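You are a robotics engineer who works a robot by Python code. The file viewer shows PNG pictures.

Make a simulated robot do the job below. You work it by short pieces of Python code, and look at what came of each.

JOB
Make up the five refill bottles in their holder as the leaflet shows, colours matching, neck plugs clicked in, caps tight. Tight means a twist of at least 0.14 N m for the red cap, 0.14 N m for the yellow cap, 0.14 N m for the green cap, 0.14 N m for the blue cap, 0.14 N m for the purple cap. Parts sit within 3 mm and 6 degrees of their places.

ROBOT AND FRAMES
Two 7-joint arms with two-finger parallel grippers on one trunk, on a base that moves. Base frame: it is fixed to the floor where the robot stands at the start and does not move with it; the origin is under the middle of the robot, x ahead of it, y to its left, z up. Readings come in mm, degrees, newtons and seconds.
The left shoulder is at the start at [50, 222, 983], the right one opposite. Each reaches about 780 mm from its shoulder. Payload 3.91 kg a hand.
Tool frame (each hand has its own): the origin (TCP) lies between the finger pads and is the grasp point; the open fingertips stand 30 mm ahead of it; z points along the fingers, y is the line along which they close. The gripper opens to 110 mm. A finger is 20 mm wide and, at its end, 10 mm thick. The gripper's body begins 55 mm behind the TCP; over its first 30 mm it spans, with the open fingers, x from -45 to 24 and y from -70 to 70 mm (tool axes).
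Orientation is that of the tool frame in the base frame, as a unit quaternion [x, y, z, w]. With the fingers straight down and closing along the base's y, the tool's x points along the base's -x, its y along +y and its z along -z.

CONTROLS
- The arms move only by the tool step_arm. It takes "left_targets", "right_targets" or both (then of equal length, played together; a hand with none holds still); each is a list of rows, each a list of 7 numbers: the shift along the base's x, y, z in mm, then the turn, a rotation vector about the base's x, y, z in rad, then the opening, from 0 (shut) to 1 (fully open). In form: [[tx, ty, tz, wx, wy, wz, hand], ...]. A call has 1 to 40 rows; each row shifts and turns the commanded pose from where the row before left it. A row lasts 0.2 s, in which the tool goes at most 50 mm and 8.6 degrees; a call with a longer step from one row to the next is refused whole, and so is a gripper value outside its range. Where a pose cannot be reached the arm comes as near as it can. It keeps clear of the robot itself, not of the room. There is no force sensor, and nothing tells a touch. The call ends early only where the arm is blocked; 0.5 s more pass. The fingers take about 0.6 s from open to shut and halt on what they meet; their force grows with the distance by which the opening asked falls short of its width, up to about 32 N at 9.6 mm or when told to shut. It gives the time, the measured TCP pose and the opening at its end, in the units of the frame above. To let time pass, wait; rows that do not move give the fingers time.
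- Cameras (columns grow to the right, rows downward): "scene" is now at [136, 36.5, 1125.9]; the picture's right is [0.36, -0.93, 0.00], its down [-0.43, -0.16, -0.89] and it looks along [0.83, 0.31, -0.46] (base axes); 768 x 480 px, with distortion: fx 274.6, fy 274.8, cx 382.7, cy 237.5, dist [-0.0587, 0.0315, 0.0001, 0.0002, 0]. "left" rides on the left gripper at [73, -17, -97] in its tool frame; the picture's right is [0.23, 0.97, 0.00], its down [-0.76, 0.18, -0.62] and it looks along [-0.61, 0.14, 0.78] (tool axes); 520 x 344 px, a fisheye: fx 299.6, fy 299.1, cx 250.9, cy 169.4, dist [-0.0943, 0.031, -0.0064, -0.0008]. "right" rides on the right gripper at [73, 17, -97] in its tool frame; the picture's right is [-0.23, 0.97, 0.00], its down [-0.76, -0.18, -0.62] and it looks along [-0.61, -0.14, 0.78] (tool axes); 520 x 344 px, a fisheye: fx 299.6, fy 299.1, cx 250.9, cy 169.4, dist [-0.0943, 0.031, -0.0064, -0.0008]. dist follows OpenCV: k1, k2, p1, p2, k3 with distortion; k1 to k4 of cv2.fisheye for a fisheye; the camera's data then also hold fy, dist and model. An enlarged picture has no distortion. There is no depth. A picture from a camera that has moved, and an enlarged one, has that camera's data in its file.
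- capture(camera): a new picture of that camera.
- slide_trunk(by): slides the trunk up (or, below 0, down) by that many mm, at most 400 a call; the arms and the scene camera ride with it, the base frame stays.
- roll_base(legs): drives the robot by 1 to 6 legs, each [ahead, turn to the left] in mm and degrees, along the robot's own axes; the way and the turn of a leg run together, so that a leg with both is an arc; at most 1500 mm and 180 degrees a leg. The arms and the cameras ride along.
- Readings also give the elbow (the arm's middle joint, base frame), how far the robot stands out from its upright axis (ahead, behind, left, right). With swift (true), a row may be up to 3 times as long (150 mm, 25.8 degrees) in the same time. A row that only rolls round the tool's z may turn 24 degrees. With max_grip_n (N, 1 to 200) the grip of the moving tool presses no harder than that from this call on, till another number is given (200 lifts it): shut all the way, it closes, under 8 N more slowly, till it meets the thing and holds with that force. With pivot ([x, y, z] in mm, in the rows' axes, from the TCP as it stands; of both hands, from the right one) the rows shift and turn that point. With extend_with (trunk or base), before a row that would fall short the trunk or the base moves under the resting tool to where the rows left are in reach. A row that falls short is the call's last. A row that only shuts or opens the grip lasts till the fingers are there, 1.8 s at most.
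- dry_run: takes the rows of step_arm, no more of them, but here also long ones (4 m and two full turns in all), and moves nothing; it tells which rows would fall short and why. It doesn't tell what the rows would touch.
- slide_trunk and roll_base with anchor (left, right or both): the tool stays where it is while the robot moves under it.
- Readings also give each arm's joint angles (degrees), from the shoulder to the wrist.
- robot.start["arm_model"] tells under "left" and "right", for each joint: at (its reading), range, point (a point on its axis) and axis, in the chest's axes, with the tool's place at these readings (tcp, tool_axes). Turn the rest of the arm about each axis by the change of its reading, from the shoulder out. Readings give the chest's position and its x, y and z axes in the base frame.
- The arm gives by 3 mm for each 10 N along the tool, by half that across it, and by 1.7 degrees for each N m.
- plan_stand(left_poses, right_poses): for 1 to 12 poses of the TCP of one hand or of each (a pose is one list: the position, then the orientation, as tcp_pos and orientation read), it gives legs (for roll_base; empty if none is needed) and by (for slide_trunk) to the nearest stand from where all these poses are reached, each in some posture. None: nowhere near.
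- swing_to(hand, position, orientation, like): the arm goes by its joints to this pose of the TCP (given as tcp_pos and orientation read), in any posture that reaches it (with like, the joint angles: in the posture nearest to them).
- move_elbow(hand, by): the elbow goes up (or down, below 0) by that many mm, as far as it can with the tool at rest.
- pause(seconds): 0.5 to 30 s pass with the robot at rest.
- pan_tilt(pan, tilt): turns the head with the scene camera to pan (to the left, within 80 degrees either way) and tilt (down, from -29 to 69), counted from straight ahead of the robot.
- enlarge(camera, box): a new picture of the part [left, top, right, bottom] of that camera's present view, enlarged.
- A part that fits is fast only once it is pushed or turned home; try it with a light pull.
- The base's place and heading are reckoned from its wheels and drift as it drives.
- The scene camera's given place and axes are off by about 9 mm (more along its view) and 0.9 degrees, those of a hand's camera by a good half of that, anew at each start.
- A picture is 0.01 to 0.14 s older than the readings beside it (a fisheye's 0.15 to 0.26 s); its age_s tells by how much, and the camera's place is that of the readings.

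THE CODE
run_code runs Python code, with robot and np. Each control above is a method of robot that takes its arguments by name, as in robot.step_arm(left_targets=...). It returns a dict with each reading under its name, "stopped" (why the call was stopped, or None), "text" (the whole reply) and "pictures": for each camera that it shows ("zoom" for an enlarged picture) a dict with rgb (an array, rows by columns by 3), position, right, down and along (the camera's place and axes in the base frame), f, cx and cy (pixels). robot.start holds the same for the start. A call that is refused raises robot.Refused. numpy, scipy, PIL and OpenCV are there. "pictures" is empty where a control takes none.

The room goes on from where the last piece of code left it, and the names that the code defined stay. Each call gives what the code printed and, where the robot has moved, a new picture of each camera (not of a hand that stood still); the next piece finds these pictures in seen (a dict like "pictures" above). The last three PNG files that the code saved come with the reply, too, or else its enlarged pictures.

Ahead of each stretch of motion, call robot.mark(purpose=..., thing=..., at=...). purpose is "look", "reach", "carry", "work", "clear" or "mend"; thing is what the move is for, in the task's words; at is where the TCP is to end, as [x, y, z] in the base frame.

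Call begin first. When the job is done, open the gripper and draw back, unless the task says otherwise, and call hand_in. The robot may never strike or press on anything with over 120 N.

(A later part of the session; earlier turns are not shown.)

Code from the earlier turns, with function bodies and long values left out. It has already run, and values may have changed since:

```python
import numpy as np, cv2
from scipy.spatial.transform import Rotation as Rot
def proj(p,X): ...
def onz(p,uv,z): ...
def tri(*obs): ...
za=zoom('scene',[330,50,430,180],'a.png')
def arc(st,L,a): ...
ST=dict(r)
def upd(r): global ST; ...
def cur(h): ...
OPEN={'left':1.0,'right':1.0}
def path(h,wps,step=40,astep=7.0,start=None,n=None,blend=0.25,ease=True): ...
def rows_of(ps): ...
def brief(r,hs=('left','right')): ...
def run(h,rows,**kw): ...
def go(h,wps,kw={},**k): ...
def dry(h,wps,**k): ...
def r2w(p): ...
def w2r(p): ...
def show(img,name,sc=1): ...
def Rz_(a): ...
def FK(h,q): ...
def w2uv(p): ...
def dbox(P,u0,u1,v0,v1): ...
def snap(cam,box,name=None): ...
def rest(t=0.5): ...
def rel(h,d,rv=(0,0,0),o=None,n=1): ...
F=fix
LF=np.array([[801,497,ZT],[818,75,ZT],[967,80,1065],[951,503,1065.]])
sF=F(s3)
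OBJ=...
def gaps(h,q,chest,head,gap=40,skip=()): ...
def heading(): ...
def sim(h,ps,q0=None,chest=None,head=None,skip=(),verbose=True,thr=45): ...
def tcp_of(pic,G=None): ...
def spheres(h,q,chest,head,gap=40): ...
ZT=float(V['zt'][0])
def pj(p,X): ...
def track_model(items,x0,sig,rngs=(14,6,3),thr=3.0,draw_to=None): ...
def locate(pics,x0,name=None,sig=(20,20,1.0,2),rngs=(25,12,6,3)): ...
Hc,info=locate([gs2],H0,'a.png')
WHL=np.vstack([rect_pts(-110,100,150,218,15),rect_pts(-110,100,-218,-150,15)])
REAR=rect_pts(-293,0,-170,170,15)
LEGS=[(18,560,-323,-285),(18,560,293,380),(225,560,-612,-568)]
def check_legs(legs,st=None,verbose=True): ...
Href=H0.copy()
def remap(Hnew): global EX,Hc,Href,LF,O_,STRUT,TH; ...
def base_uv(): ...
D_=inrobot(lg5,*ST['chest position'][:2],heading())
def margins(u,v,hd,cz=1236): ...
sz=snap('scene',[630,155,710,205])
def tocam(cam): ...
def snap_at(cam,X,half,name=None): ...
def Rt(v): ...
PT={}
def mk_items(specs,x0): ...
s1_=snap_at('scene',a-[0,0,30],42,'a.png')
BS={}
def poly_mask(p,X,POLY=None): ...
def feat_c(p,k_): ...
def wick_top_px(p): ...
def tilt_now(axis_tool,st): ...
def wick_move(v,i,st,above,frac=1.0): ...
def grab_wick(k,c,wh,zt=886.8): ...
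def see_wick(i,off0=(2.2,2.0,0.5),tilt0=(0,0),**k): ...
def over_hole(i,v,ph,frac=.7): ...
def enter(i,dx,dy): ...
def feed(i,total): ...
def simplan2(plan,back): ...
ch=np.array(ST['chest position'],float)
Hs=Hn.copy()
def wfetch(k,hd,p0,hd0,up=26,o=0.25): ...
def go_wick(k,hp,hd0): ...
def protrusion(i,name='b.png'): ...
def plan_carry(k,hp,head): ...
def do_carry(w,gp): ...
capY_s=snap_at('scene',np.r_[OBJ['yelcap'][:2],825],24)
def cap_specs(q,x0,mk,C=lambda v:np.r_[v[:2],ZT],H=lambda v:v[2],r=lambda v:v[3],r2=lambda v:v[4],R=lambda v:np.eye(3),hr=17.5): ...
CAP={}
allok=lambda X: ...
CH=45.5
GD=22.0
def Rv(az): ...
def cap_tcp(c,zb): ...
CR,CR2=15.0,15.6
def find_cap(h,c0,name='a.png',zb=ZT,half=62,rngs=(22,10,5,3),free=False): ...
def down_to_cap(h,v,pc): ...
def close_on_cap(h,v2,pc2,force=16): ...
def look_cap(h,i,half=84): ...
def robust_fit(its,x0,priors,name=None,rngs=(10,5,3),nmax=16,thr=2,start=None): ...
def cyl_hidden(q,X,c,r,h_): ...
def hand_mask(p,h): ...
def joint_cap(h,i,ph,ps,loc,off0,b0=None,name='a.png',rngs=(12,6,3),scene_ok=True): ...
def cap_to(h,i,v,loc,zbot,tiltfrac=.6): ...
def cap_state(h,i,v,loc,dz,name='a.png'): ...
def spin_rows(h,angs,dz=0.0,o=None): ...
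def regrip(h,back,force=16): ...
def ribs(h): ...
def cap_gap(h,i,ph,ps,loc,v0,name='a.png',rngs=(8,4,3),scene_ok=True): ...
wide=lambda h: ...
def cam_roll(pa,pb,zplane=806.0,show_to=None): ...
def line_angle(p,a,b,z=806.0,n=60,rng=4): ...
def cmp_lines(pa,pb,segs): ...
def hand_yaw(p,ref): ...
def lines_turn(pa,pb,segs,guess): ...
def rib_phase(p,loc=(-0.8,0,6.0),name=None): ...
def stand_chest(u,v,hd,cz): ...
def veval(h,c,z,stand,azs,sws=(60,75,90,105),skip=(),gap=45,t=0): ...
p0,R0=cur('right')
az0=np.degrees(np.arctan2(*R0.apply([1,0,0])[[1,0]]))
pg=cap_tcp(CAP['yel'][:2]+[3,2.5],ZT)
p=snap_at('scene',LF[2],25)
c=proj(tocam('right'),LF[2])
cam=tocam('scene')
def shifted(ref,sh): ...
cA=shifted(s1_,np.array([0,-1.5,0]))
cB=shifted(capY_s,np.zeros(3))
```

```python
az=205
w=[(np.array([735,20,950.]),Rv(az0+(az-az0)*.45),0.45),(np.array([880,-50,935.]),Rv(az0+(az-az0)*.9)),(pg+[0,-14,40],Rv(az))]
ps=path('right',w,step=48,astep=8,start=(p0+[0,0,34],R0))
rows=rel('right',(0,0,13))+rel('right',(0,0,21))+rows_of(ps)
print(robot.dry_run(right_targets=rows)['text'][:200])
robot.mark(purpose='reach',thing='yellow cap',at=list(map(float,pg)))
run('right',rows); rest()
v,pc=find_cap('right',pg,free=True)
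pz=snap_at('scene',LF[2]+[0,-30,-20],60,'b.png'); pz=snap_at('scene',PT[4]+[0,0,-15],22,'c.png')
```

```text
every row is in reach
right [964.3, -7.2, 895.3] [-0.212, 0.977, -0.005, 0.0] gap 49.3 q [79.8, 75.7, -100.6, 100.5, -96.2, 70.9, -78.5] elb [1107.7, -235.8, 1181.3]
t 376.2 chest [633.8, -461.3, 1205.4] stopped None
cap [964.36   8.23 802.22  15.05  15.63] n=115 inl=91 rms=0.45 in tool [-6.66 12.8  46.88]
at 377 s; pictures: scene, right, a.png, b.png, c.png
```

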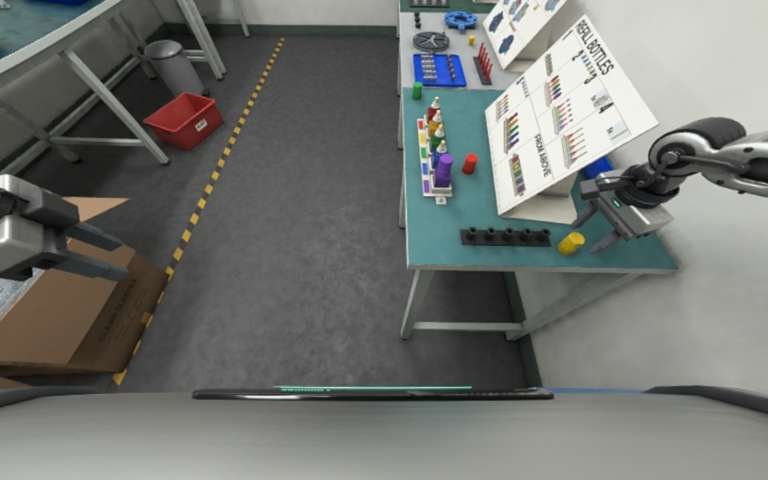

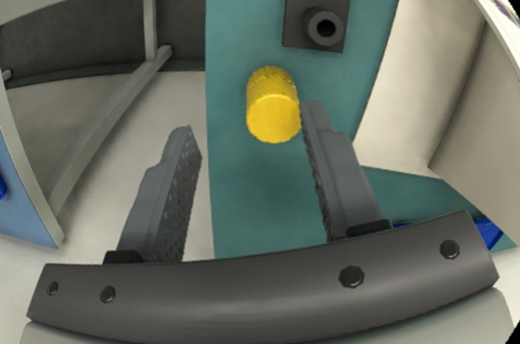

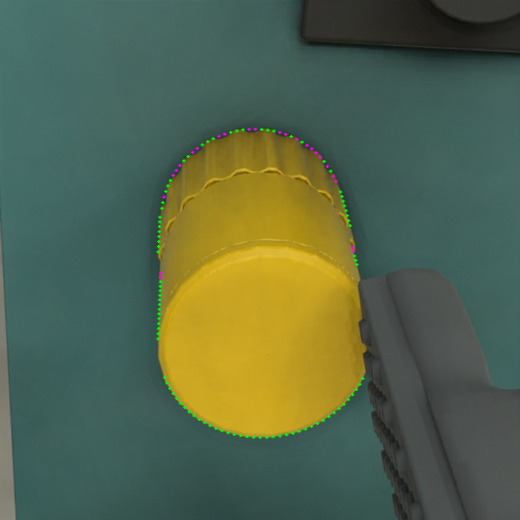

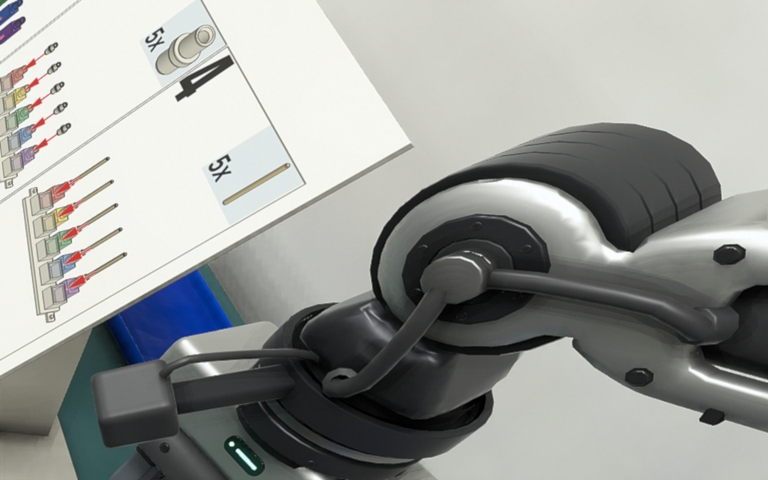

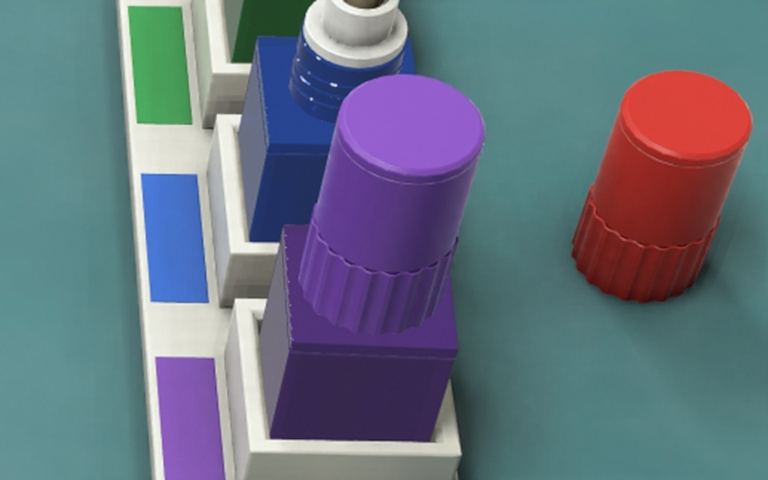

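```python
st=tcp_of(pc); xa=st[1].apply([1,0,0]); xa[2]=0; xa/=np.linalg.norm(xa)
Rg=Rv(np.degrees(np.arctan2(xa[1],xa[0])))
sg=1 if (Rot.from_rotvec(xa*.1).apply([0,0,1]))[1]<0 else -1
Rg=Rot.from_rotvec(xa*sg*np.radians(6))*Rg; rv=(Rg*st[1].inv()).as_rotvec(); print(np.degrees(rv),Rg.apply([0,0,-190]))
d=v[:3]+[0,0,CH-GD/2]-Rg.apply([0,0,30-GD/2])-st[0]; print(d)
rows=rel('right',d*[.6,.6,.2],rv*.65)+rel('right',d*[.4,.4,.3],rv*.35)+rel('right',d*[0,0,.32])+rel('right',d*[0,0,.18])
run('right',rows); rest()
v2,pc2=find_cap('right',v,zb=v[2],name='a.png',half=72,rngs=(14,7,4,3),free=True)
st=tcp_of(pc2); print('mid-grip in tool',st[1].inv().apply(v2[:3]+[0,0,CH-GD/2]-st[0]), 'cap axis in tool',st[1].inv().apply([0,0,-1]))
pz=snap_at('scene',LF[2]+[0,-30,-20],60,'b.png')
```

```text
[ 5.89  2.55 -0.01] [  8.16 -18.11 188.96]
[  1.7   12.25 -39.09]
right [966.8, 5.9, 856.4] [-0.212, 0.976, 0.051, -0.01] gap 49.3 q [74.3, 74.8, -101.8, 97.7, -99.9, 58.1, -78.5] elb [1104.4, -236.2, 1175.2]
t 377.8 chest [633.8, -461.2, 1205.4] stopped None
cap [965.78   8.81 801.85  15.02  15.62] n=129 inl=108 rms=0.46 in tool [0.31 0.22 8.1 ]
mid-grip in tool [ 0.38 -0.93 19.04] cap axis in tool [ 0.01 -0.1   0.99]
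at 378 s; pictures: scene, right, a.png, b.png
```

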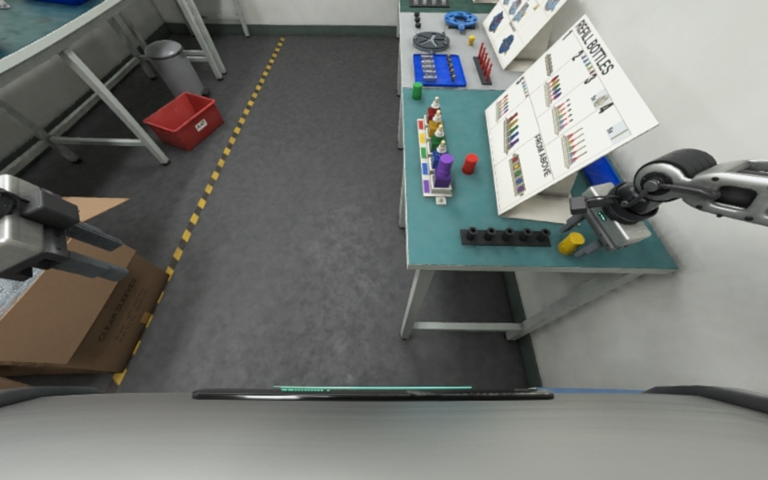

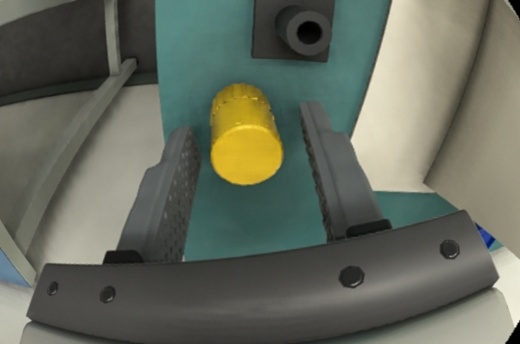

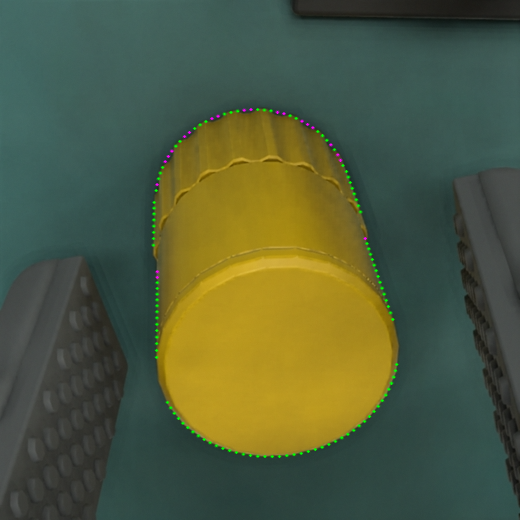

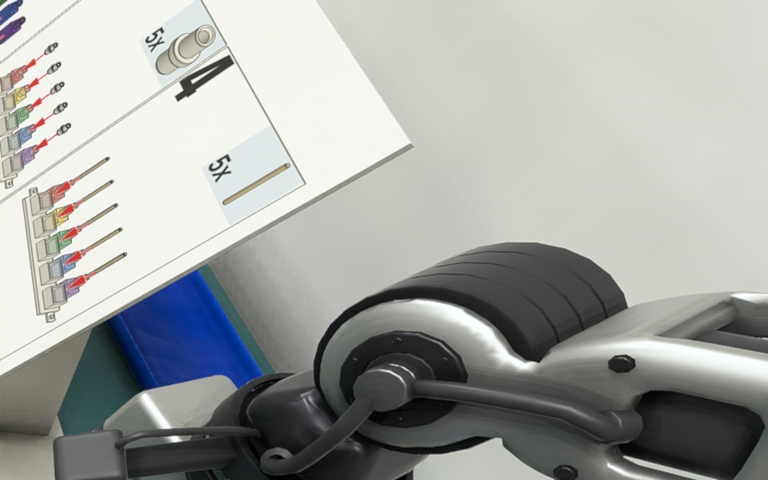

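```python
r=run('right',rel('right',(0,0,0),o=0.0),max_grip_n=24); rest()
def held_cap(h,name='a.png'):
    st=cur(h); p=snap_at(h,st[0]+st[1].apply([0,0,30]),72); st=tcp_of(p); q=F(p); x0=np.array([0,0,8.3,0,0.]); M=st[1].as_matrix()@np.diag([1,-1,-1.])
    R=lambda v: M@Rt(v[3:5]); C=lambda v: st[0]+st[1].apply(v[:3])-R(v)[:,2]*CH
    sp=cap_specs(q,x0,hand_mask(p,h),C=C,H=lambda v:CH,r=lambda v:CR,r2=lambda v:CR2,R=R)
    v,sd,info=robust_fit(mk_items(sp,x0),x0,lambda v:(v-x0)/[2,.6,1.5,1.5,1.0],name,(14,7,4,3)); print('cap in tool',v,info); return v
hc=held_cap('right')
st0=base_uv()
legs=[[0,55],[215,0],[170,-56],[545,0],[140,-120]]
e=check_legs(legs); print({k:round(v) for k,v in margins(*e,1202).items()})
s=st0.copy()
for L_,a in legs:
    for t in np.linspace(0,1,6)[1:]:
        e=arc(s,L_*t,a*t); dl=[round(dbox(e[None,:2],*b)) for b in LEGS]; print(np.round(e),dl,{k:round(v) for k,v in margins(*e,1202).items()})
    s=e
```

```text
right [966.9, 5.7, 856.8] [-0.212, 0.976, 0.051, -0.009] gap 29.0 q [74.3, 74.9, -101.8, 97.7, -100.0, 58.2, -78.5] elb [1104.4, -236.2, 1175.2]
t 379.3 chest [633.7, -461.4, 1205.5] stopped None
cap in tool [ 0.61 -0.09  7.86 -0.54 -1.66] (56, 87)
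   [ -49. -705.  146.]
   [-227. -585.  146.]
   [-304. -440.   90.]
   [-303.  105.   90.]
   [-202.  162.  -30.]
{'hip': (-16, 0), 'box': (3, 4), 'whl': (1, 4), 'rear': (-111, 0), 'leg': (-23, 4), 'stool': (116, 2)}
{'hip': 65, 'whl': 25, 'knee': 59, 'rear': 117}
[ -49. -705.  102.] [388, 1001, 290] {'hip': 55, 'whl': 75, 'knee': 126, 'rear': 31}
[ -49. -705.  113.] [388, 1001, 290] {'hip': 41, 'whl': 76, 'knee': 129, 'rear': -13}
[ -49. -705.  124.] [388, 1001, 290] {'hip': 34, 'whl': 66, 'knee': 140, 'rear': -47}
[ -49. -705.  135.] [388, 1001, 290] {'hip': 36, 'whl': 50, 'knee': 160, 'rear': -70}
[ -49. -705.  146.] [388, 1001, 290] {'hip': 46, 'whl': 65, 'knee': 185, 'rear': -81}
[ -85. -681.  146.] [373, 980, 318] {'hip': 81, 'whl': 101, 'knee': 187, 'rear': -45}
[-120. -657.  146.] [362, 960, 348] {'hip': 117, 'whl': 136, 'knee': 187, 'rear': -9}
[-156. -633.  146.] [355, 942, 382] {'hip': 152, 'whl': 136, 'knee': 187, 'rear': 26}
[-192. -609.  146.] [354, 926, 417] {'hip': 155, 'whl': 136, 'knee': 188, 'rear': 62}
[-227. -585.  146.] [359, 911, 452] {'hip': 155, 'whl': 136, 'knee': 197, 'rear': 97}
[-253. -563.  135.] [362, 898, 478] {'hip': 161, 'whl': 145, 'knee': 198, 'rear': 134}
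[-275. -537.  123.] [362, 880, 501] {'hip': 161, 'whl': 147, 'knee': 198, 'rear': 170}
[-291. -507.  112.] [359, 857, 519] {'hip': 155, 'whl': 141, 'knee': 192, 'rear': 170}
[-300. -474.  101.] [353, 831, 534] {'hip': 145, 'whl': 129, 'knee': 180, 'rear': 170}
[-304. -440.   90.] [342, 801, 544] {'hip': 134, 'whl': 110, 'knee': 160, 'rear': 169}
[-303. -331.   90.] [322, 702, 579] {'hip': 125, 'whl': 109, 'knee': 160, 'rear': 133}
[-303. -222.   90.] [327, 607, 631] {'hip': 125, 'whl': 109, 'knee': 173, 'rear': 133}
[-303. -113.   90.] [364, 518, 697] {'hip': 125, 'whl': 127, 'knee': 237, 'rear': 133}
[-303.   -4.   90.] [426, 438, 772] {'hip': 125, 'whl': 205, 'knee': 214, 'rear': 133}
[-303.  105.   90.] [505, 372, 855] {'hip': 125, 'whl': 137, 'knee': 160, 'rear': 133}
[-297.  132.   66.] [522, 354, 873] {'hip': 112, 'whl': 176, 'knee': 137, 'rear': 142}
[-280.  154.   42.] [531, 329, 882] {'hip': 120, 'whl': 224, 'knee': 164, 'rear': 167}
[-256.  168.   18.] [530, 301, 880] {'hip': 148, 'whl': 228, 'knee': 154, 'rear': 204}
[-229.  171.   -6.] [518, 275, 867] {'hip': 154, 'whl': 124, 'knee': 79, 'rear': 211}
[-202.  162.  -30.] [499, 256, 846] {'hip': 65, 'whl': 25, 'knee': 59, 'rear': 117}
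at 380 s; pictures: scene, right, a.png
```

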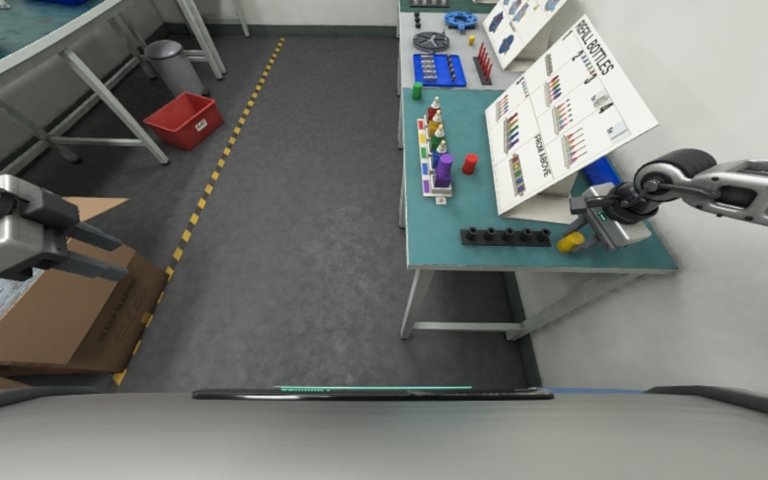

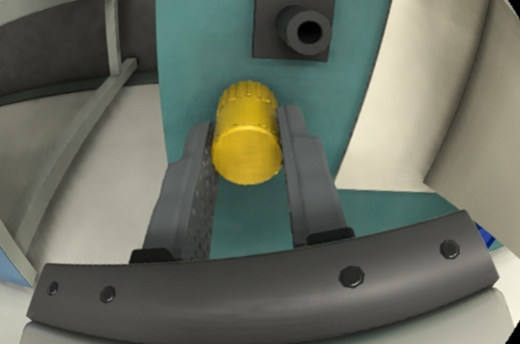

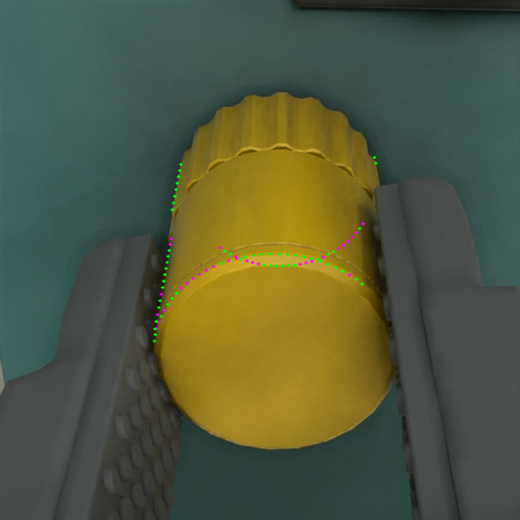

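```python
def trace(legs,st0):
    s=np.array(st0,float); worst={}
    for j,(L_,a) in enumerate(legs):
        for t in np.linspace(0,1,13)[1:]:
            e=arc(s,L_*t,a*t); m=margins(*e,1202); m['legc']=min(np.hypot(e[0]-x,e[1]-y) for x,y in((45,-313),(37,313),(255,-597)))
            M=Rz_(np.radians(e[2]))[:2,:2]; m['stool']=(np.linalg.norm(np.vstack([REAR,WHL])@M.T+e[:2]-[-740,-1000],axis=1)).min()-260
            for k_,v_ in m.items():
                if v_<worst.get((j,k_),1e9): worst[(j,k_)]=v_
        s=e; print(j,np.round(s),{k_[1]:round(v_) for k_,v_ in worst.items() if k_[0]==j})
    return s
print(margins(*st0,1202))
trace([[-60,-55],[-215,-122],[-790,0],[0,56],[105,0]],st0); print()
trace([[-265,-177],[-760,0],[0,56],[105,0]],st0)
print(ST['stands out'])
```

```text
{'hip': np.float64(77.19019804811359), 'whl': np.float64(62.82016728613741), 'knee': np.float64(113.79459687833045), 'rear': np.float64(82.72376531800802)}
0 [ -75. -757.   36.] {'hip': 73, 'whl': 57, 'knee': 80, 'rear': 88, 'legc': 325, 'stool': 121}
1 [-235. -682.  -86.] {'hip': 171, 'whl': 216, 'knee': 204, 'rear': 95, 'legc': 385, 'stool': 28}
2 [-289.  106.  -86.] {'hip': 80, 'whl': 65, 'knee': 116, 'rear': 88, 'legc': 305, 'stool': 135}
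3 [-289.  106.  -30.] {'hip': 102, 'whl': 119, 'knee': 152, 'rear': 121, 'legc': 386, 'stool': 695}
4 [-198.   54.  -30.] {'hip': 60, 'whl': 99, 'knee': 150, 'rear': 113, 'legc': 350, 'stool': 705}

0 [-221. -712.  -86.] {'hip': 74, 'whl': 84, 'knee': 84, 'rear': 95, 'legc': 333, 'stool': 25}
1 [-272.   46.  -86.] {'hip': 68, 'whl': 52, 'knee': 103, 'rear': 76, 'legc': 292, 'stool': 125}
2 [-272.   46.  -30.] {'hip': 86, 'whl': 139, 'knee': 194, 'rear': 104, 'legc': 409, 'stool': 646}
3 [-181.   -7.  -30.] {'hip': 44, 'whl': 143, 'knee': 166, 'rear': 96, 'legc': 381, 'stool': 661}
[457.0, 293.0, 576.0, 564.0]
at 380 s; pictures: none, as the robot has not moved
```

```python
names=['sF','fs','lg','lg2','lg3','lg4','A_','C_','D_']
ims=[cv2.resize(globals()[k_]['rgb'],(512,320),interpolation=cv2.INTER_AREA) for k_ in names]
for im,k_ in zip(ims,names): cv2.putText(im,k_,(5,20),0,.7,(255,0,255),2)
show(np.vstack([np.hstack(ims[j:j+3]) for j in (0,3,6)]),'a.png')
```

```text
at 380 s; pictures: a.png
```

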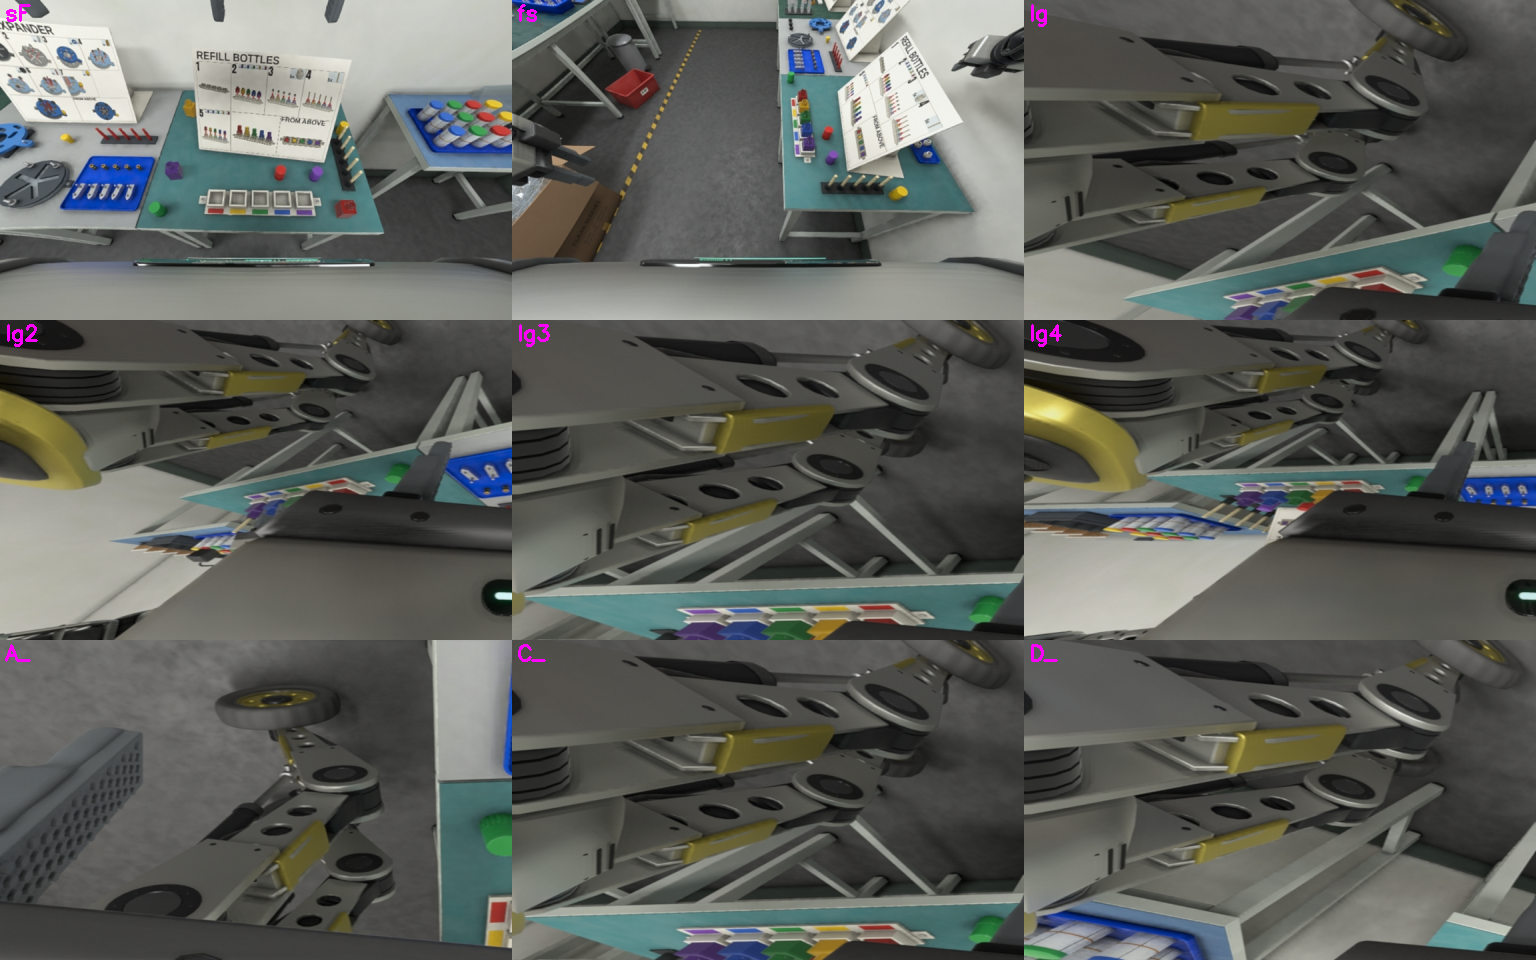

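```python
show(np.hstack([sF['rgb'][100:300,560:768].repeat(3,0).repeat(3,1)[:480],za['rgb'][:,400:]]),'a.png')
print(sF['position'],za['position'],D_['position'],sF.get('cam'),za.get('cam'))
show(D_['rgb'],'b.png',2)
```

```text
[ 478.75  249.68 1315.68] [ 116.3   -0.  1295.7] [ 221.68  459.2  1105.64] scene None
at 380 s; pictures: a.png, b.png
```

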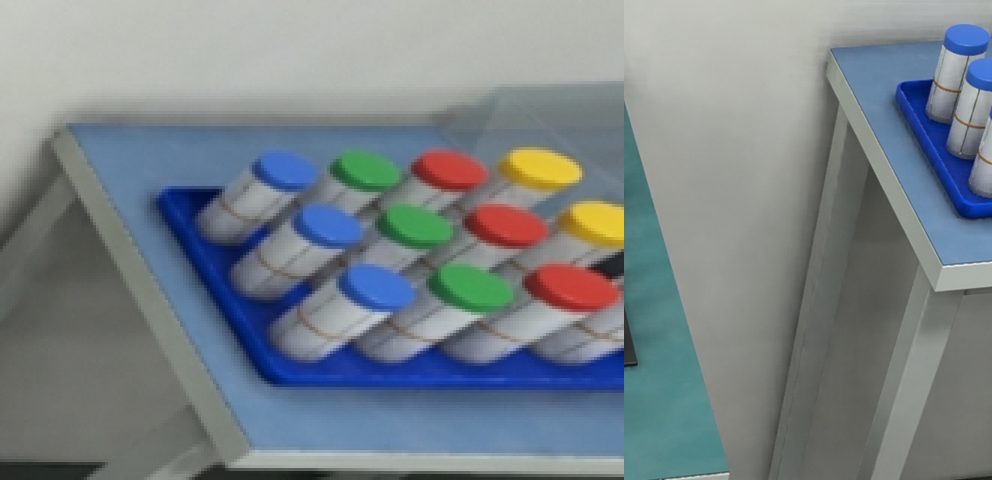

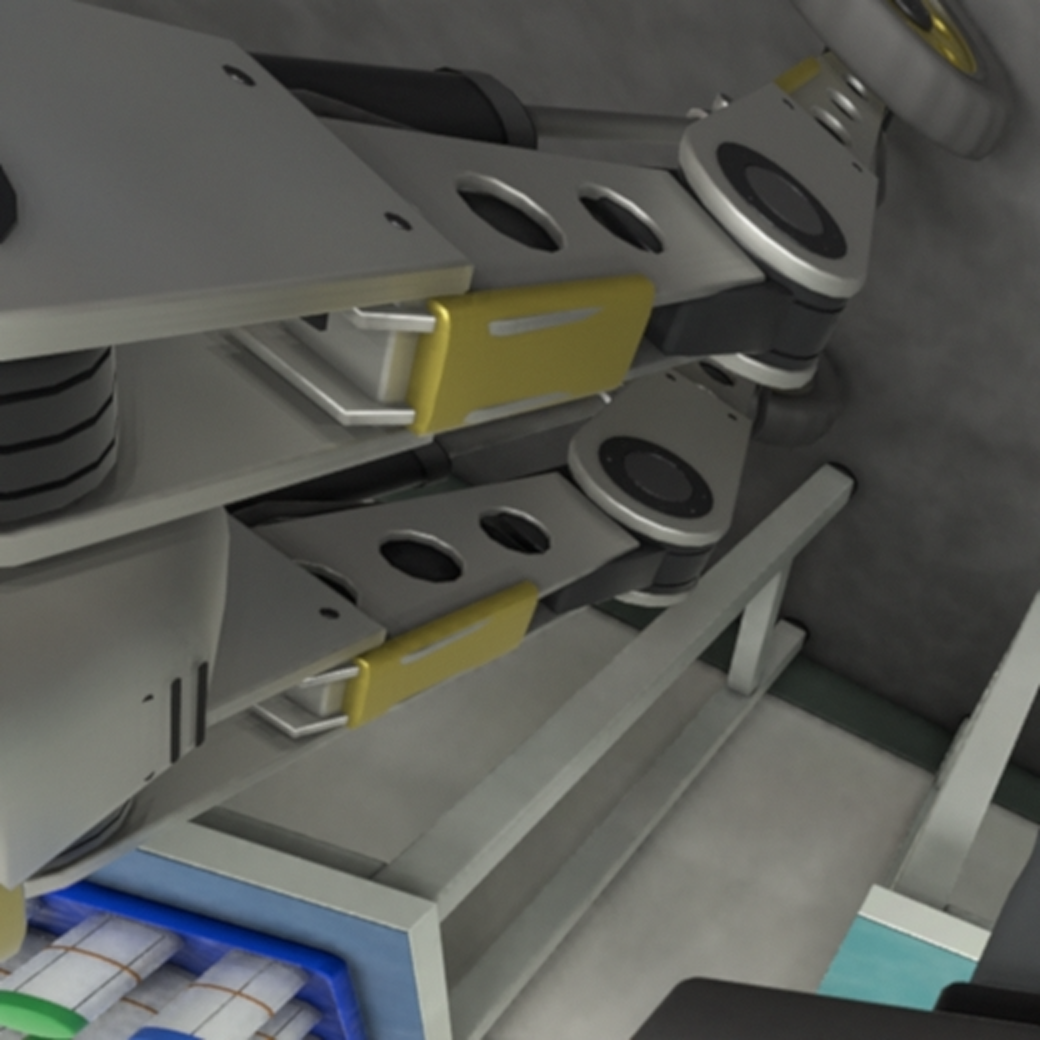

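```python
za_=dict(za); za_['cam']='scene'
for a,b in (((560+284/3,100+168/3),(400+965-624,35)),((560+68/3,100+125/3),(400+831-624,49)),((560+250/3,100+452/3),(400+942-624,264))):
    X,res=tri((F(sF),a),(F(za_),b)); print(np.round(X),np.round(w2uv(X)),res)
lp=w2r(cur('left')[0]); print('left hand in robot frame',lp)
legs=[[-20,-45],[-275,-132],[-790,0],[0,56],[118,0]]
e=trace(legs,st0); s=np.array(st0,float)
for L_,a in legs[:3]:
    for t in np.linspace(0,1,9)[1:]:
        e=arc(s,L_*t,a*t); hp_=Rz_(np.radians(e[2]))[:2,:2]@lp[:2]+e[:2]
        if hp_[0]>150: print(np.round(e),'hand uv',np.round(hp_))
    s=e
```

```text
[1089. -320.  881.] [ 423. -637.] [9.75 9.75]
[1227. -228.  805.] [ 573. -568.] [9.26 9.26]
[ 857. -279.  807.] [ 199. -561.] [8.07 8.07]
left hand in robot frame [289.75 398.73 984.5 ]
0 [ -56. -723.   46.] {'hip': 72, 'whl': 56, 'knee': 74, 'rear': 88, 'legc': 324, 'stool': 141}
1 [-261. -648.  -86.] {'hip': 134, 'whl': 206, 'knee': 169, 'rear': 112, 'legc': 358, 'stool': 29}
2 [-315.  140.  -86.] {'hip': 104, 'whl': 88, 'knee': 139, 'rear': 112, 'legc': 329, 'stool': 141}
3 [-315.  140.  -30.] {'hip': 128, 'whl': 129, 'knee': 147, 'rear': 147, 'legc': 392, 'stool': 717}
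4 [-213.   81.  -30.] {'hip': 75, 'whl': 84, 'knee': 135, 'rear': 128, 'legc': 341, 'stool': 721}
[-150. -759.   -4.] hand uv [ 165. -380.]
[-183. -752.  -20.] hand uv [ 226. -478.]
[-213. -736.  -37.] hand uv [ 257. -589.]
[-238. -712.  -53.] hand uv [ 255. -704.]
[-254. -682.  -70.] hand uv [ 221. -815.]
[-261. -648.  -86.] hand uv [ 156. -910.]
at 380 s; pictures: none, as the robot has not moved
```

```python
OBJ.pop('yelcap',None); p0,R0=cur('right'); OPEN['right']=0.27
park=r2w([335,-130,1000]); print(park)
for az in (290,300,310):
    w=[(p0+[0,-14,34],),(np.array([900,-70,950.]),Rv(240)),(park,Rv(az))]
    q,mg,wo,err=sim('right',path('right',w,step=48,astep=8),thr=60)
    c_,hh=stand_chest(-206,125,-32,1205); dh=hh-heading(); pk=c_+Rz_(np.radians(dh))@(park-ch); ps=cap_tcp(PT[1],897)
    sim('right',path('right',[(ps+[0,0,10],),(ps-[0,0,36],)],step=48,astep=8,start=(pk,Rv(az+dh))),q0=q,chest=c_,head=hh,thr=60,skip=('sock1',))
OPEN['right']=0.0
```

```text
[ 703.96 -109.2  1000.09]
rows 14 end q [  90.   44.  -93.  126.  -92.   88. -107.] swiv 89 margins [80. 66. 46. 15. 64. 27. 65.] err 0.0 {'leaf': (32, 0)}
rows 8 end q [  80.   -5. -101.  100. -102.   82.  -84.] swiv 91 margins [80. 18. 46. 18. 62. 27. 67.] err 0.0 {'sock0': (17, 7), 'sock2': (20, 7), 'sock3': (59, 3)}
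rows 15 end q [  90.   44.  -93.  126.  -92.   87. -117.] swiv 89 margins [80. 66. 46. 15. 64. 28. 55.] err 0.0 {'leaf': (32, 0)}
rows 8 end q [  80.   -5. -101.  100. -102.   82.  -94.] swiv 91 margins [80. 18. 46. 18. 62. 27. 57.] err 0.0 {'sock0': (16, 7), 'sock2': (18, 7), 'sock3': (58, 4)}
rows 16 end q [  90.   44.  -93.  126.  -92.   87. -127.] swiv 88 margins [80. 66. 46. 15. 64. 28. 45.] err 0.0 {'leaf': (32, 0)}
rows 8 end q [  80.   -5. -101.  100. -102.   82. -103.] swiv 91 margins [80. 18. 46. 18. 62. 28. 47.] err 0.0 {'sock0': (15, 7), 'sock2': (17, 7), 'sock3': (57, 4)}
at 380 s; pictures: none, as the robot has not moved
```

```python
OPEN['right']=0.27
w=[(p0+[0,-14,34],),(np.array([900,-70,950.]),Rv(250)),(park,Rv(342))]
q,mg,wo,err=sim('right',path('right',w,step=48,astep=8.2),thr=60); OPEN['right']=0.0
if 'every' in dry('right',w,step=48,astep=8.2):
    robot.mark(purpose='carry',thing='yellow cap',at=list(map(float,cap_tcp(PT[1],861))))
    go('right',w,step=48,astep=8.2)
legs=[[-20,-45],[-275,-132],[-835,0],[0,54]]
e=trace(legs+[[128,0]],base_uv())
```

```text
rows 20 end q [  90.   44.  -94.  126.  -92.   87. -159.] swiv 88 margins [80. 66. 46. 15. 64. 28. 13.] err 0.0 {'leaf': (32, 0)}
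every row is in reach
right [703.9, -108.7, 998.7] [0.988, -0.157, 0.001, 0.0] gap 29.0 q [91.2, 43.5, -94.2, 126.4, -91.3, 86.9, -159.1] elb [991.2, -117.6, 1206.8]
t 384.3 chest [634.3, -461.9, 1201.6] stopped None
0 [ -56. -724.   46.] {'hip': 71, 'whl': 56, 'knee': 74, 'rear': 87, 'legc': 323, 'stool': 141}
1 [-261. -649.  -86.] {'hip': 134, 'whl': 207, 'knee': 169, 'rear': 111, 'legc': 358, 'stool': 29}
2 [-318.  184.  -86.] {'hip': 103, 'whl': 88, 'knee': 139, 'rear': 111, 'legc': 330, 'stool': 144}
3 [-318.  184.  -32.] {'hip': 131, 'whl': 115, 'knee': 130, 'rear': 149, 'legc': 377, 'stool': 757}
4 [-209.  116.  -32.] {'hip': 67, 'whl': 55, 'knee': 106, 'rear': 119, 'legc': 315, 'stool': 750}
at 384 s; pictures: scene, right
```

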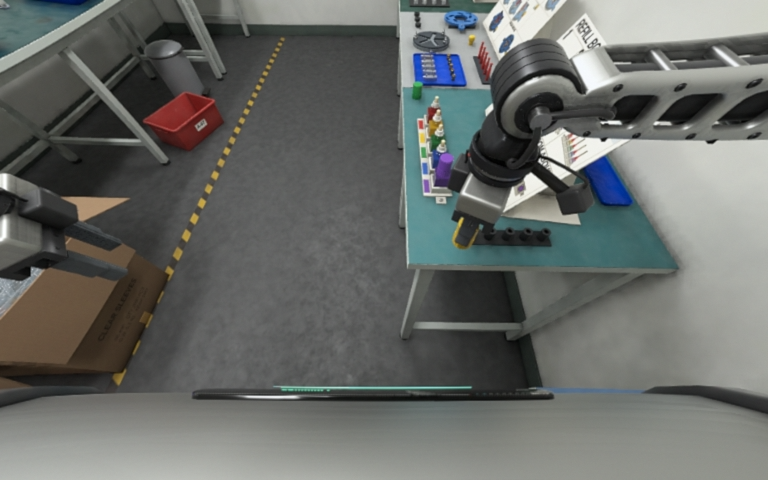

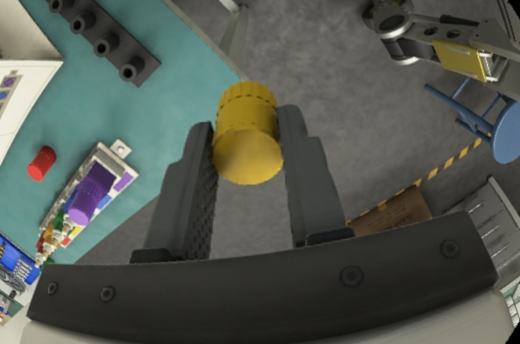

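```python
qh=tocam('right'); qs=tocam('scene')
print('stool feet',[np.round(w2uv(onz(qh,u_,0))) for u_ in((428,86),(425,123),(463,83))],'carton',[np.round(w2uv(onz(qs,u_,0))) for u_ in((168,278),(120,372))])
feet=np.array([w2uv(onz(qh,u_,0)) for u_ in((428,86),(425,123),(463,83))]); s=base_uv(); dmin=1e9
for L_,a in legs:
    for t in np.linspace(0,1,30):
        e=arc(s,L_*t,a*t); P=np.vstack([REAR,WHL])@Rz_(np.radians(e[2]))[:2,:2].T+e[:2]; dmin=min(dmin,np.linalg.norm(P[:,None]-feet[None],axis=2).min()); 
    s=e
print('nearest to a stool foot',dmin,REAR.min(0),REAR.max(0))
```

```text
stool feet [array([-674., -776.]), array([-848., -684.]), array([-777., -980.])] carton [array([-1195.,   -45.]), array([-1208.,  -492.])]
nearest to a stool foot 137.3375134339884 [-293. -170.] [  0. 170.]
at 384 s; pictures: none, as the robot has not moved
```

```python
r=upd(robot.roll_base(legs=legs)); brief(r); print(r['text'][:500]); rest(); ch=np.array(ST['chest position'],float); print(base_uv())
sA=snap_at('scene',Hc[:3]+[0,0,0],120,'b.png')
```

```text
left [601.3, 639.0, 985.0] [0.612, 0.786, -0.051, 0.071] gap 49.4 q [62.4, 104.4, -73.9, 126.0, 94.4, -68.9, -34.0] elb [372.6, 850.3, 1234.2]
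right [456.2, 128.8, 998.4] [-0.353, 0.936, 0.0, 0.0] gap 29.0 q [91.7, 43.5, -95.3, 126.5, -91.5, 86.0, -159.1] elb [302.0, -114.5, 1207.8]
t 398.8 chest [189.6, 368.4, 1203.7] stopped None
time_s: 398.8
left_tcp_pos: [601.3, 639.0, 985.0]
left_orientation: [0.612, 0.786, -0.051, 0.071]
left_finger_gap: 49.4
left_joint angles: [62.4, 104.4, -73.9, 126.0, 94.4, -68.9, -34.0]
left_elbow: [372.6, 850.3, 1234.2]
right_tcp_pos: [456.2, 128.8, 998.4]
right_orientation: [-0.353, 0.936, 0.0, 0.0]
right_finger_gap: 29.0
right_joint angles: [91.7, 43.5, -95.3, 126.5, -91.5, 86.0, -159.1]
right_elbow: [302.0, -114.5, 1207.8]
trunk travel left (down, up): [-446.0, 36.0]
robot x, y, heading: [1
[-357.49  183.99  -29.73]
at 399 s; pictures: scene, right, left, b.png
```

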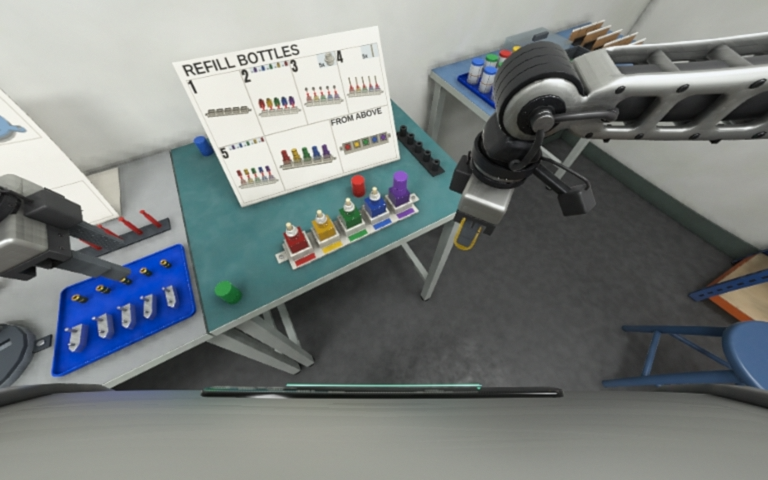

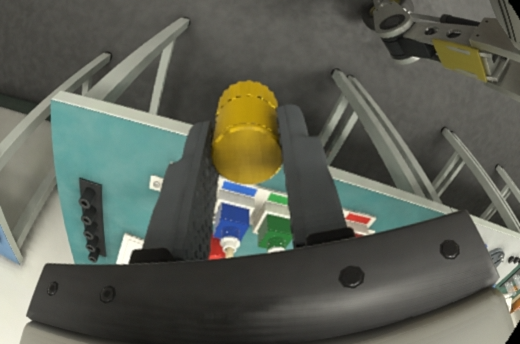

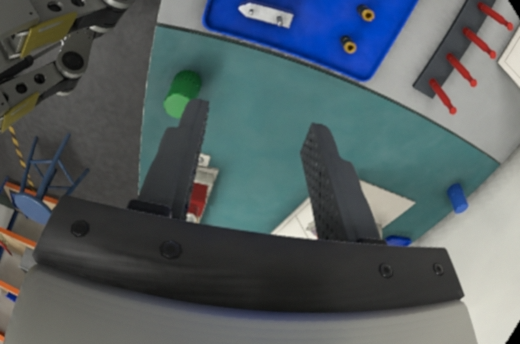

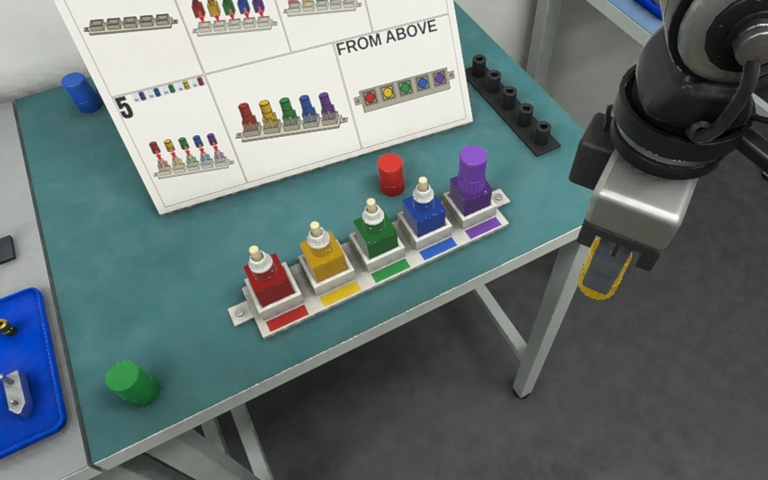

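```python
q=F(sA); a_=onz(q,(288,318),806); b_=onz(q,(483,228),806); print(a_,b_,np.linalg.norm(a_-b_))
yaw=np.degrees(np.arctan2(*(a_-b_)[[1,0]]))-90; c_=(a_+b_)/2+Rz_(np.radians(yaw))@[33,0,0]
sB=snap_at('scene',c_,62)
Hn,info=locate([sB],np.r_[c_[:2],805.8,yaw],'a.png',sig=(10,10,1.5,2),rngs=(14,7,3)); print(Hn,info,Hs,Href)
def reframe(Hn):
    global Hs
    a=Hn[3]-Hs[3]; R=Rz_(np.radians(a)); f=lambda X:(np.r_[X[:2],0]-np.r_[Hs[:2],0])@R.T+np.r_[Hn[:2],0]
    for j in range(5):
        PT[j][:2]=f(PT[j])[:2]; BS[j][:2]=f(BS[j])[:2]; BS[j][3]+=a; PT[j][2]+=Hn[2]-Hs[2]; BS[j][2]+=Hn[2]-Hs[2]
    for k_ in CAP: CAP[k_][:2]=f(CAP[k_])[:2]
    Hs=Hn.copy(); remap(np.r_[Hn[:2],Href[2],Hn[3]])
reframe(Hn); print(base_uv(),heading())
lz=snap('scene',[215,130,345,211],'b.png')
```

```text
[596.04 386.74 806.  ] [633.63 142.94 806.  ] 246.67530537924935
[647.65 270.08 806.39   8.74] n=180 inl=180 rms=0.33 [656.1  256.4  805.71   8.81] [656.07 257.39 806.2    8.81]
[-351.36  169.63  -29.67] -20.694855209458808
at 399 s; pictures: a.png, b.png
```

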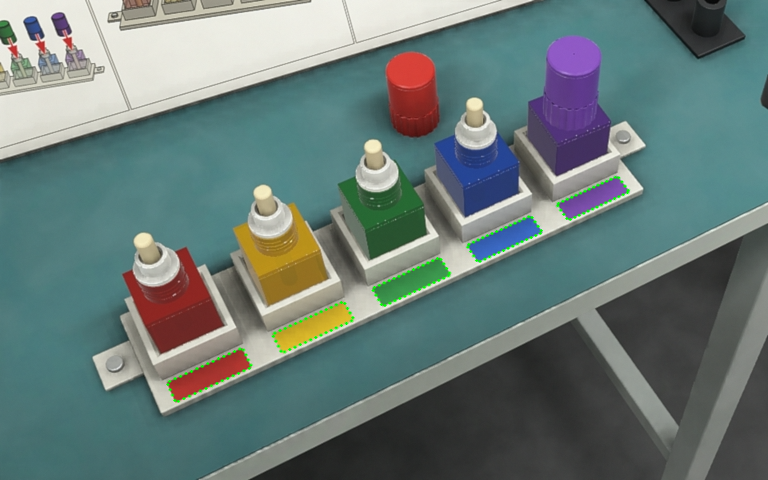

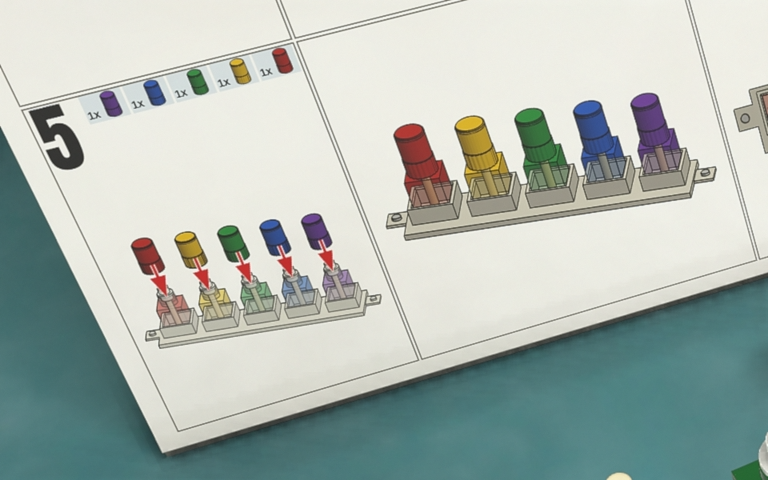

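```python
def cap_scene(n_,c0,name=None):
    p=snap_at('scene',np.r_[c0[:2],825],24); q=F(p); x0=np.r_[c0[:2],45.5,15,15.6]
    v,info=track_model(mk_items(cap_specs(q,x0,allok),x0),x0,[8,8,.3,.2,.2],rngs=(36,18,8,3),draw_to=name); CAP[n_]=v; OBJ[n_+'cap'][:2]=list(v[:2]); print(n_,v,info,np.round(w2uv(v[:2]),1))
cap_scene('red',CAP['red']); cap_scene('grn',CAP['grn']); cap_scene('blu',OBJ['blucap'],'a.png')
_sph0=spheres if '_sph0' not in globals() else _sph0
def spheres(h,q,chest,head,gap=40):
    X,r_=_sph0(h,q,chest,head,gap); p,R,S,E,W,R3,R4=FK(h,q); f=(W-E)/np.linalg.norm(W-E); ax=np.cross(f,R[:,2]); ax/=np.linalg.norm(ax)+1e-9; e2=np.cross(ax,f)
    ring=np.array([W+ax*s_*36+34*(np.cos(a)*f+np.sin(a)*e2) for s_ in(-1,1) for a in np.linspace(0,2*np.pi,12,endpoint=False)])@Rz_(np.radians(head)).T+chest
    return np.vstack([ring,X]),np.r_[np.full(24,13.),r_]
cb=CAP['blu'][:2]
for stand in [(-205,90,-30,1204),(-205,125,-32,1204),(-205,135,-36,1204),(-210,145,-40,1204),(-205,125,-32,1150)]:
    print(stand,round(np.hypot(stand[0]-37,stand[1]-313)),{k_:round(v_) for k_,v_ in margins(*stand).items()},'vertical',veval('left',cb,855,stand,(135,180,225),skip=('blucap',)),[(t,veval('left',cb,855,stand,(-40,-25,-10),skip=('blucap',),t=t)) for t in (6,20,30)])
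```

```text
red [736.31 223.52  45.2   15.01  15.69] n=128 inl=128 rms=0.47 [166.  -58.7]
grn [566.54 539.37  45.39  15.09  15.65] n=129 inl=113 rms=0.50 [ 47.5 279.7]
blu [1031.62  577.27   45.55   14.98   15.82] n=129 inl=128 rms=0.44 [512.8 244.6]
(-205, 90, -30, 1204) 329 {'hip': 68, 'whl': 72, 'knee': 122, 'rear': 120} vertical (19, 135, 75, 22, 20) [(6, (-15, -40, 60, 36, 31)), (20, (17, -40, 105, 52, 50)), (30, (45, -25, 105, 66, 54))]
(-205, 125, -32, 1204) 306 {'hip': 63, 'whl': 45, 'knee': 96, 'rear': 115} vertical (27, 225, 90, 28, 26) [(6, (-15, -40, 60, 40, 30)), (20, (17, -40, 105, 56, 53)), (30, (45, -25, 105, 69, 51))]
(-205, 135, -36, 1204) 300 {'hip': 55, 'whl': 43, 'knee': 94, 'rear': 105} vertical (32, 180, 90, 37, 35) [(6, (-15, -40, 60, 47, 29)), (20, (17, -40, 105, 60, 52)), (30, (45, -25, 105, 73, 49))]
(-210, 145, -40, 1204) 299 {'hip': 53, 'whl': 44, 'knee': 95, 'rear': 101} vertical (31, 180, 90, 41, 39) [(6, (-15, -40, 60, 49, 30)), (20, (17, -40, 105, 62, 52)), (30, (45, -25, 105, 74, 49))]
(-205, 125, -32, 1150) 306 {'hip': 63, 'whl': 45, 'knee': 96, 'rear': 115} vertical (32, 180, 60, 39, 26) [(6, (-15, -40, 60, 48, 24)), (20, (17, -40, 105, 62, 47)), (30, (45, -25, 105, 75, 52))]
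at 399 s; pictures: a.png
```

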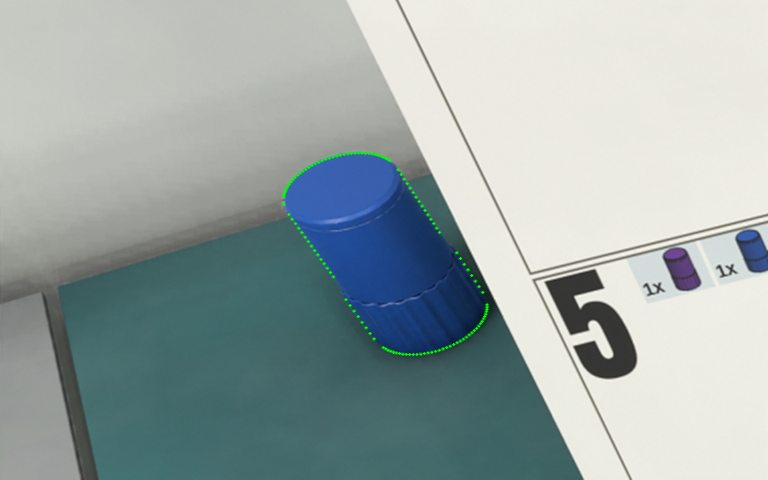

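```python
legs=[[77,35],[77,-41.3]]
e=trace(legs,base_uv())
r=upd(robot.roll_base(legs=legs)); brief(r); rest(); ch=np.array(ST['chest position'],float); print(base_uv())
sB=snap_at('scene',Hs[:3],80)
Hn,info=locate([sB],Hs,'a.png',sig=(10,10,1.5,2),rngs=(24,12,6,3)); print(Hn,info,Hs)
```

```text
0 [-277.  154.    5.] {'hip': 205, 'whl': 177, 'knee': 151, 'rear': 261, 'legc': 352, 'stool': 715}
1 [-205.  134.  -36.] {'hip': 55, 'whl': 39, 'knee': 66, 'rear': 105, 'legc': 301, 'stool': 731}
left [727.7, 648.1, 984.8] [0.596, 0.798, -0.049, 0.072] gap 49.4 q [62.3, 104.5, -73.9, 126.1, 94.5, -68.8, -34.0] elb [493.6, 850.5, 1234.0]
right [601.7, 130.3, 998.7] [-0.371, 0.929, -0.001, -0.001] gap 29.0 q [91.6, 43.5, -95.2, 126.4, -91.4, 86.1, -159.0] elb [463.5, -117.8, 1208.3]
t 407.1 chest [327.0, 361.5, 1203.0] stopped stopped in leg 2: the robot was blocked (the scanner: something stands in the base's way); the commanded pose is now the measured one
[-216.81  141.4   -27.49]
[651.1  269.91 806.23   8.81] n=180 inl=180 rms=0.35 [647.65 270.08 806.39   8.74]
at 408 s; pictures: scene, right, left, a.png
```

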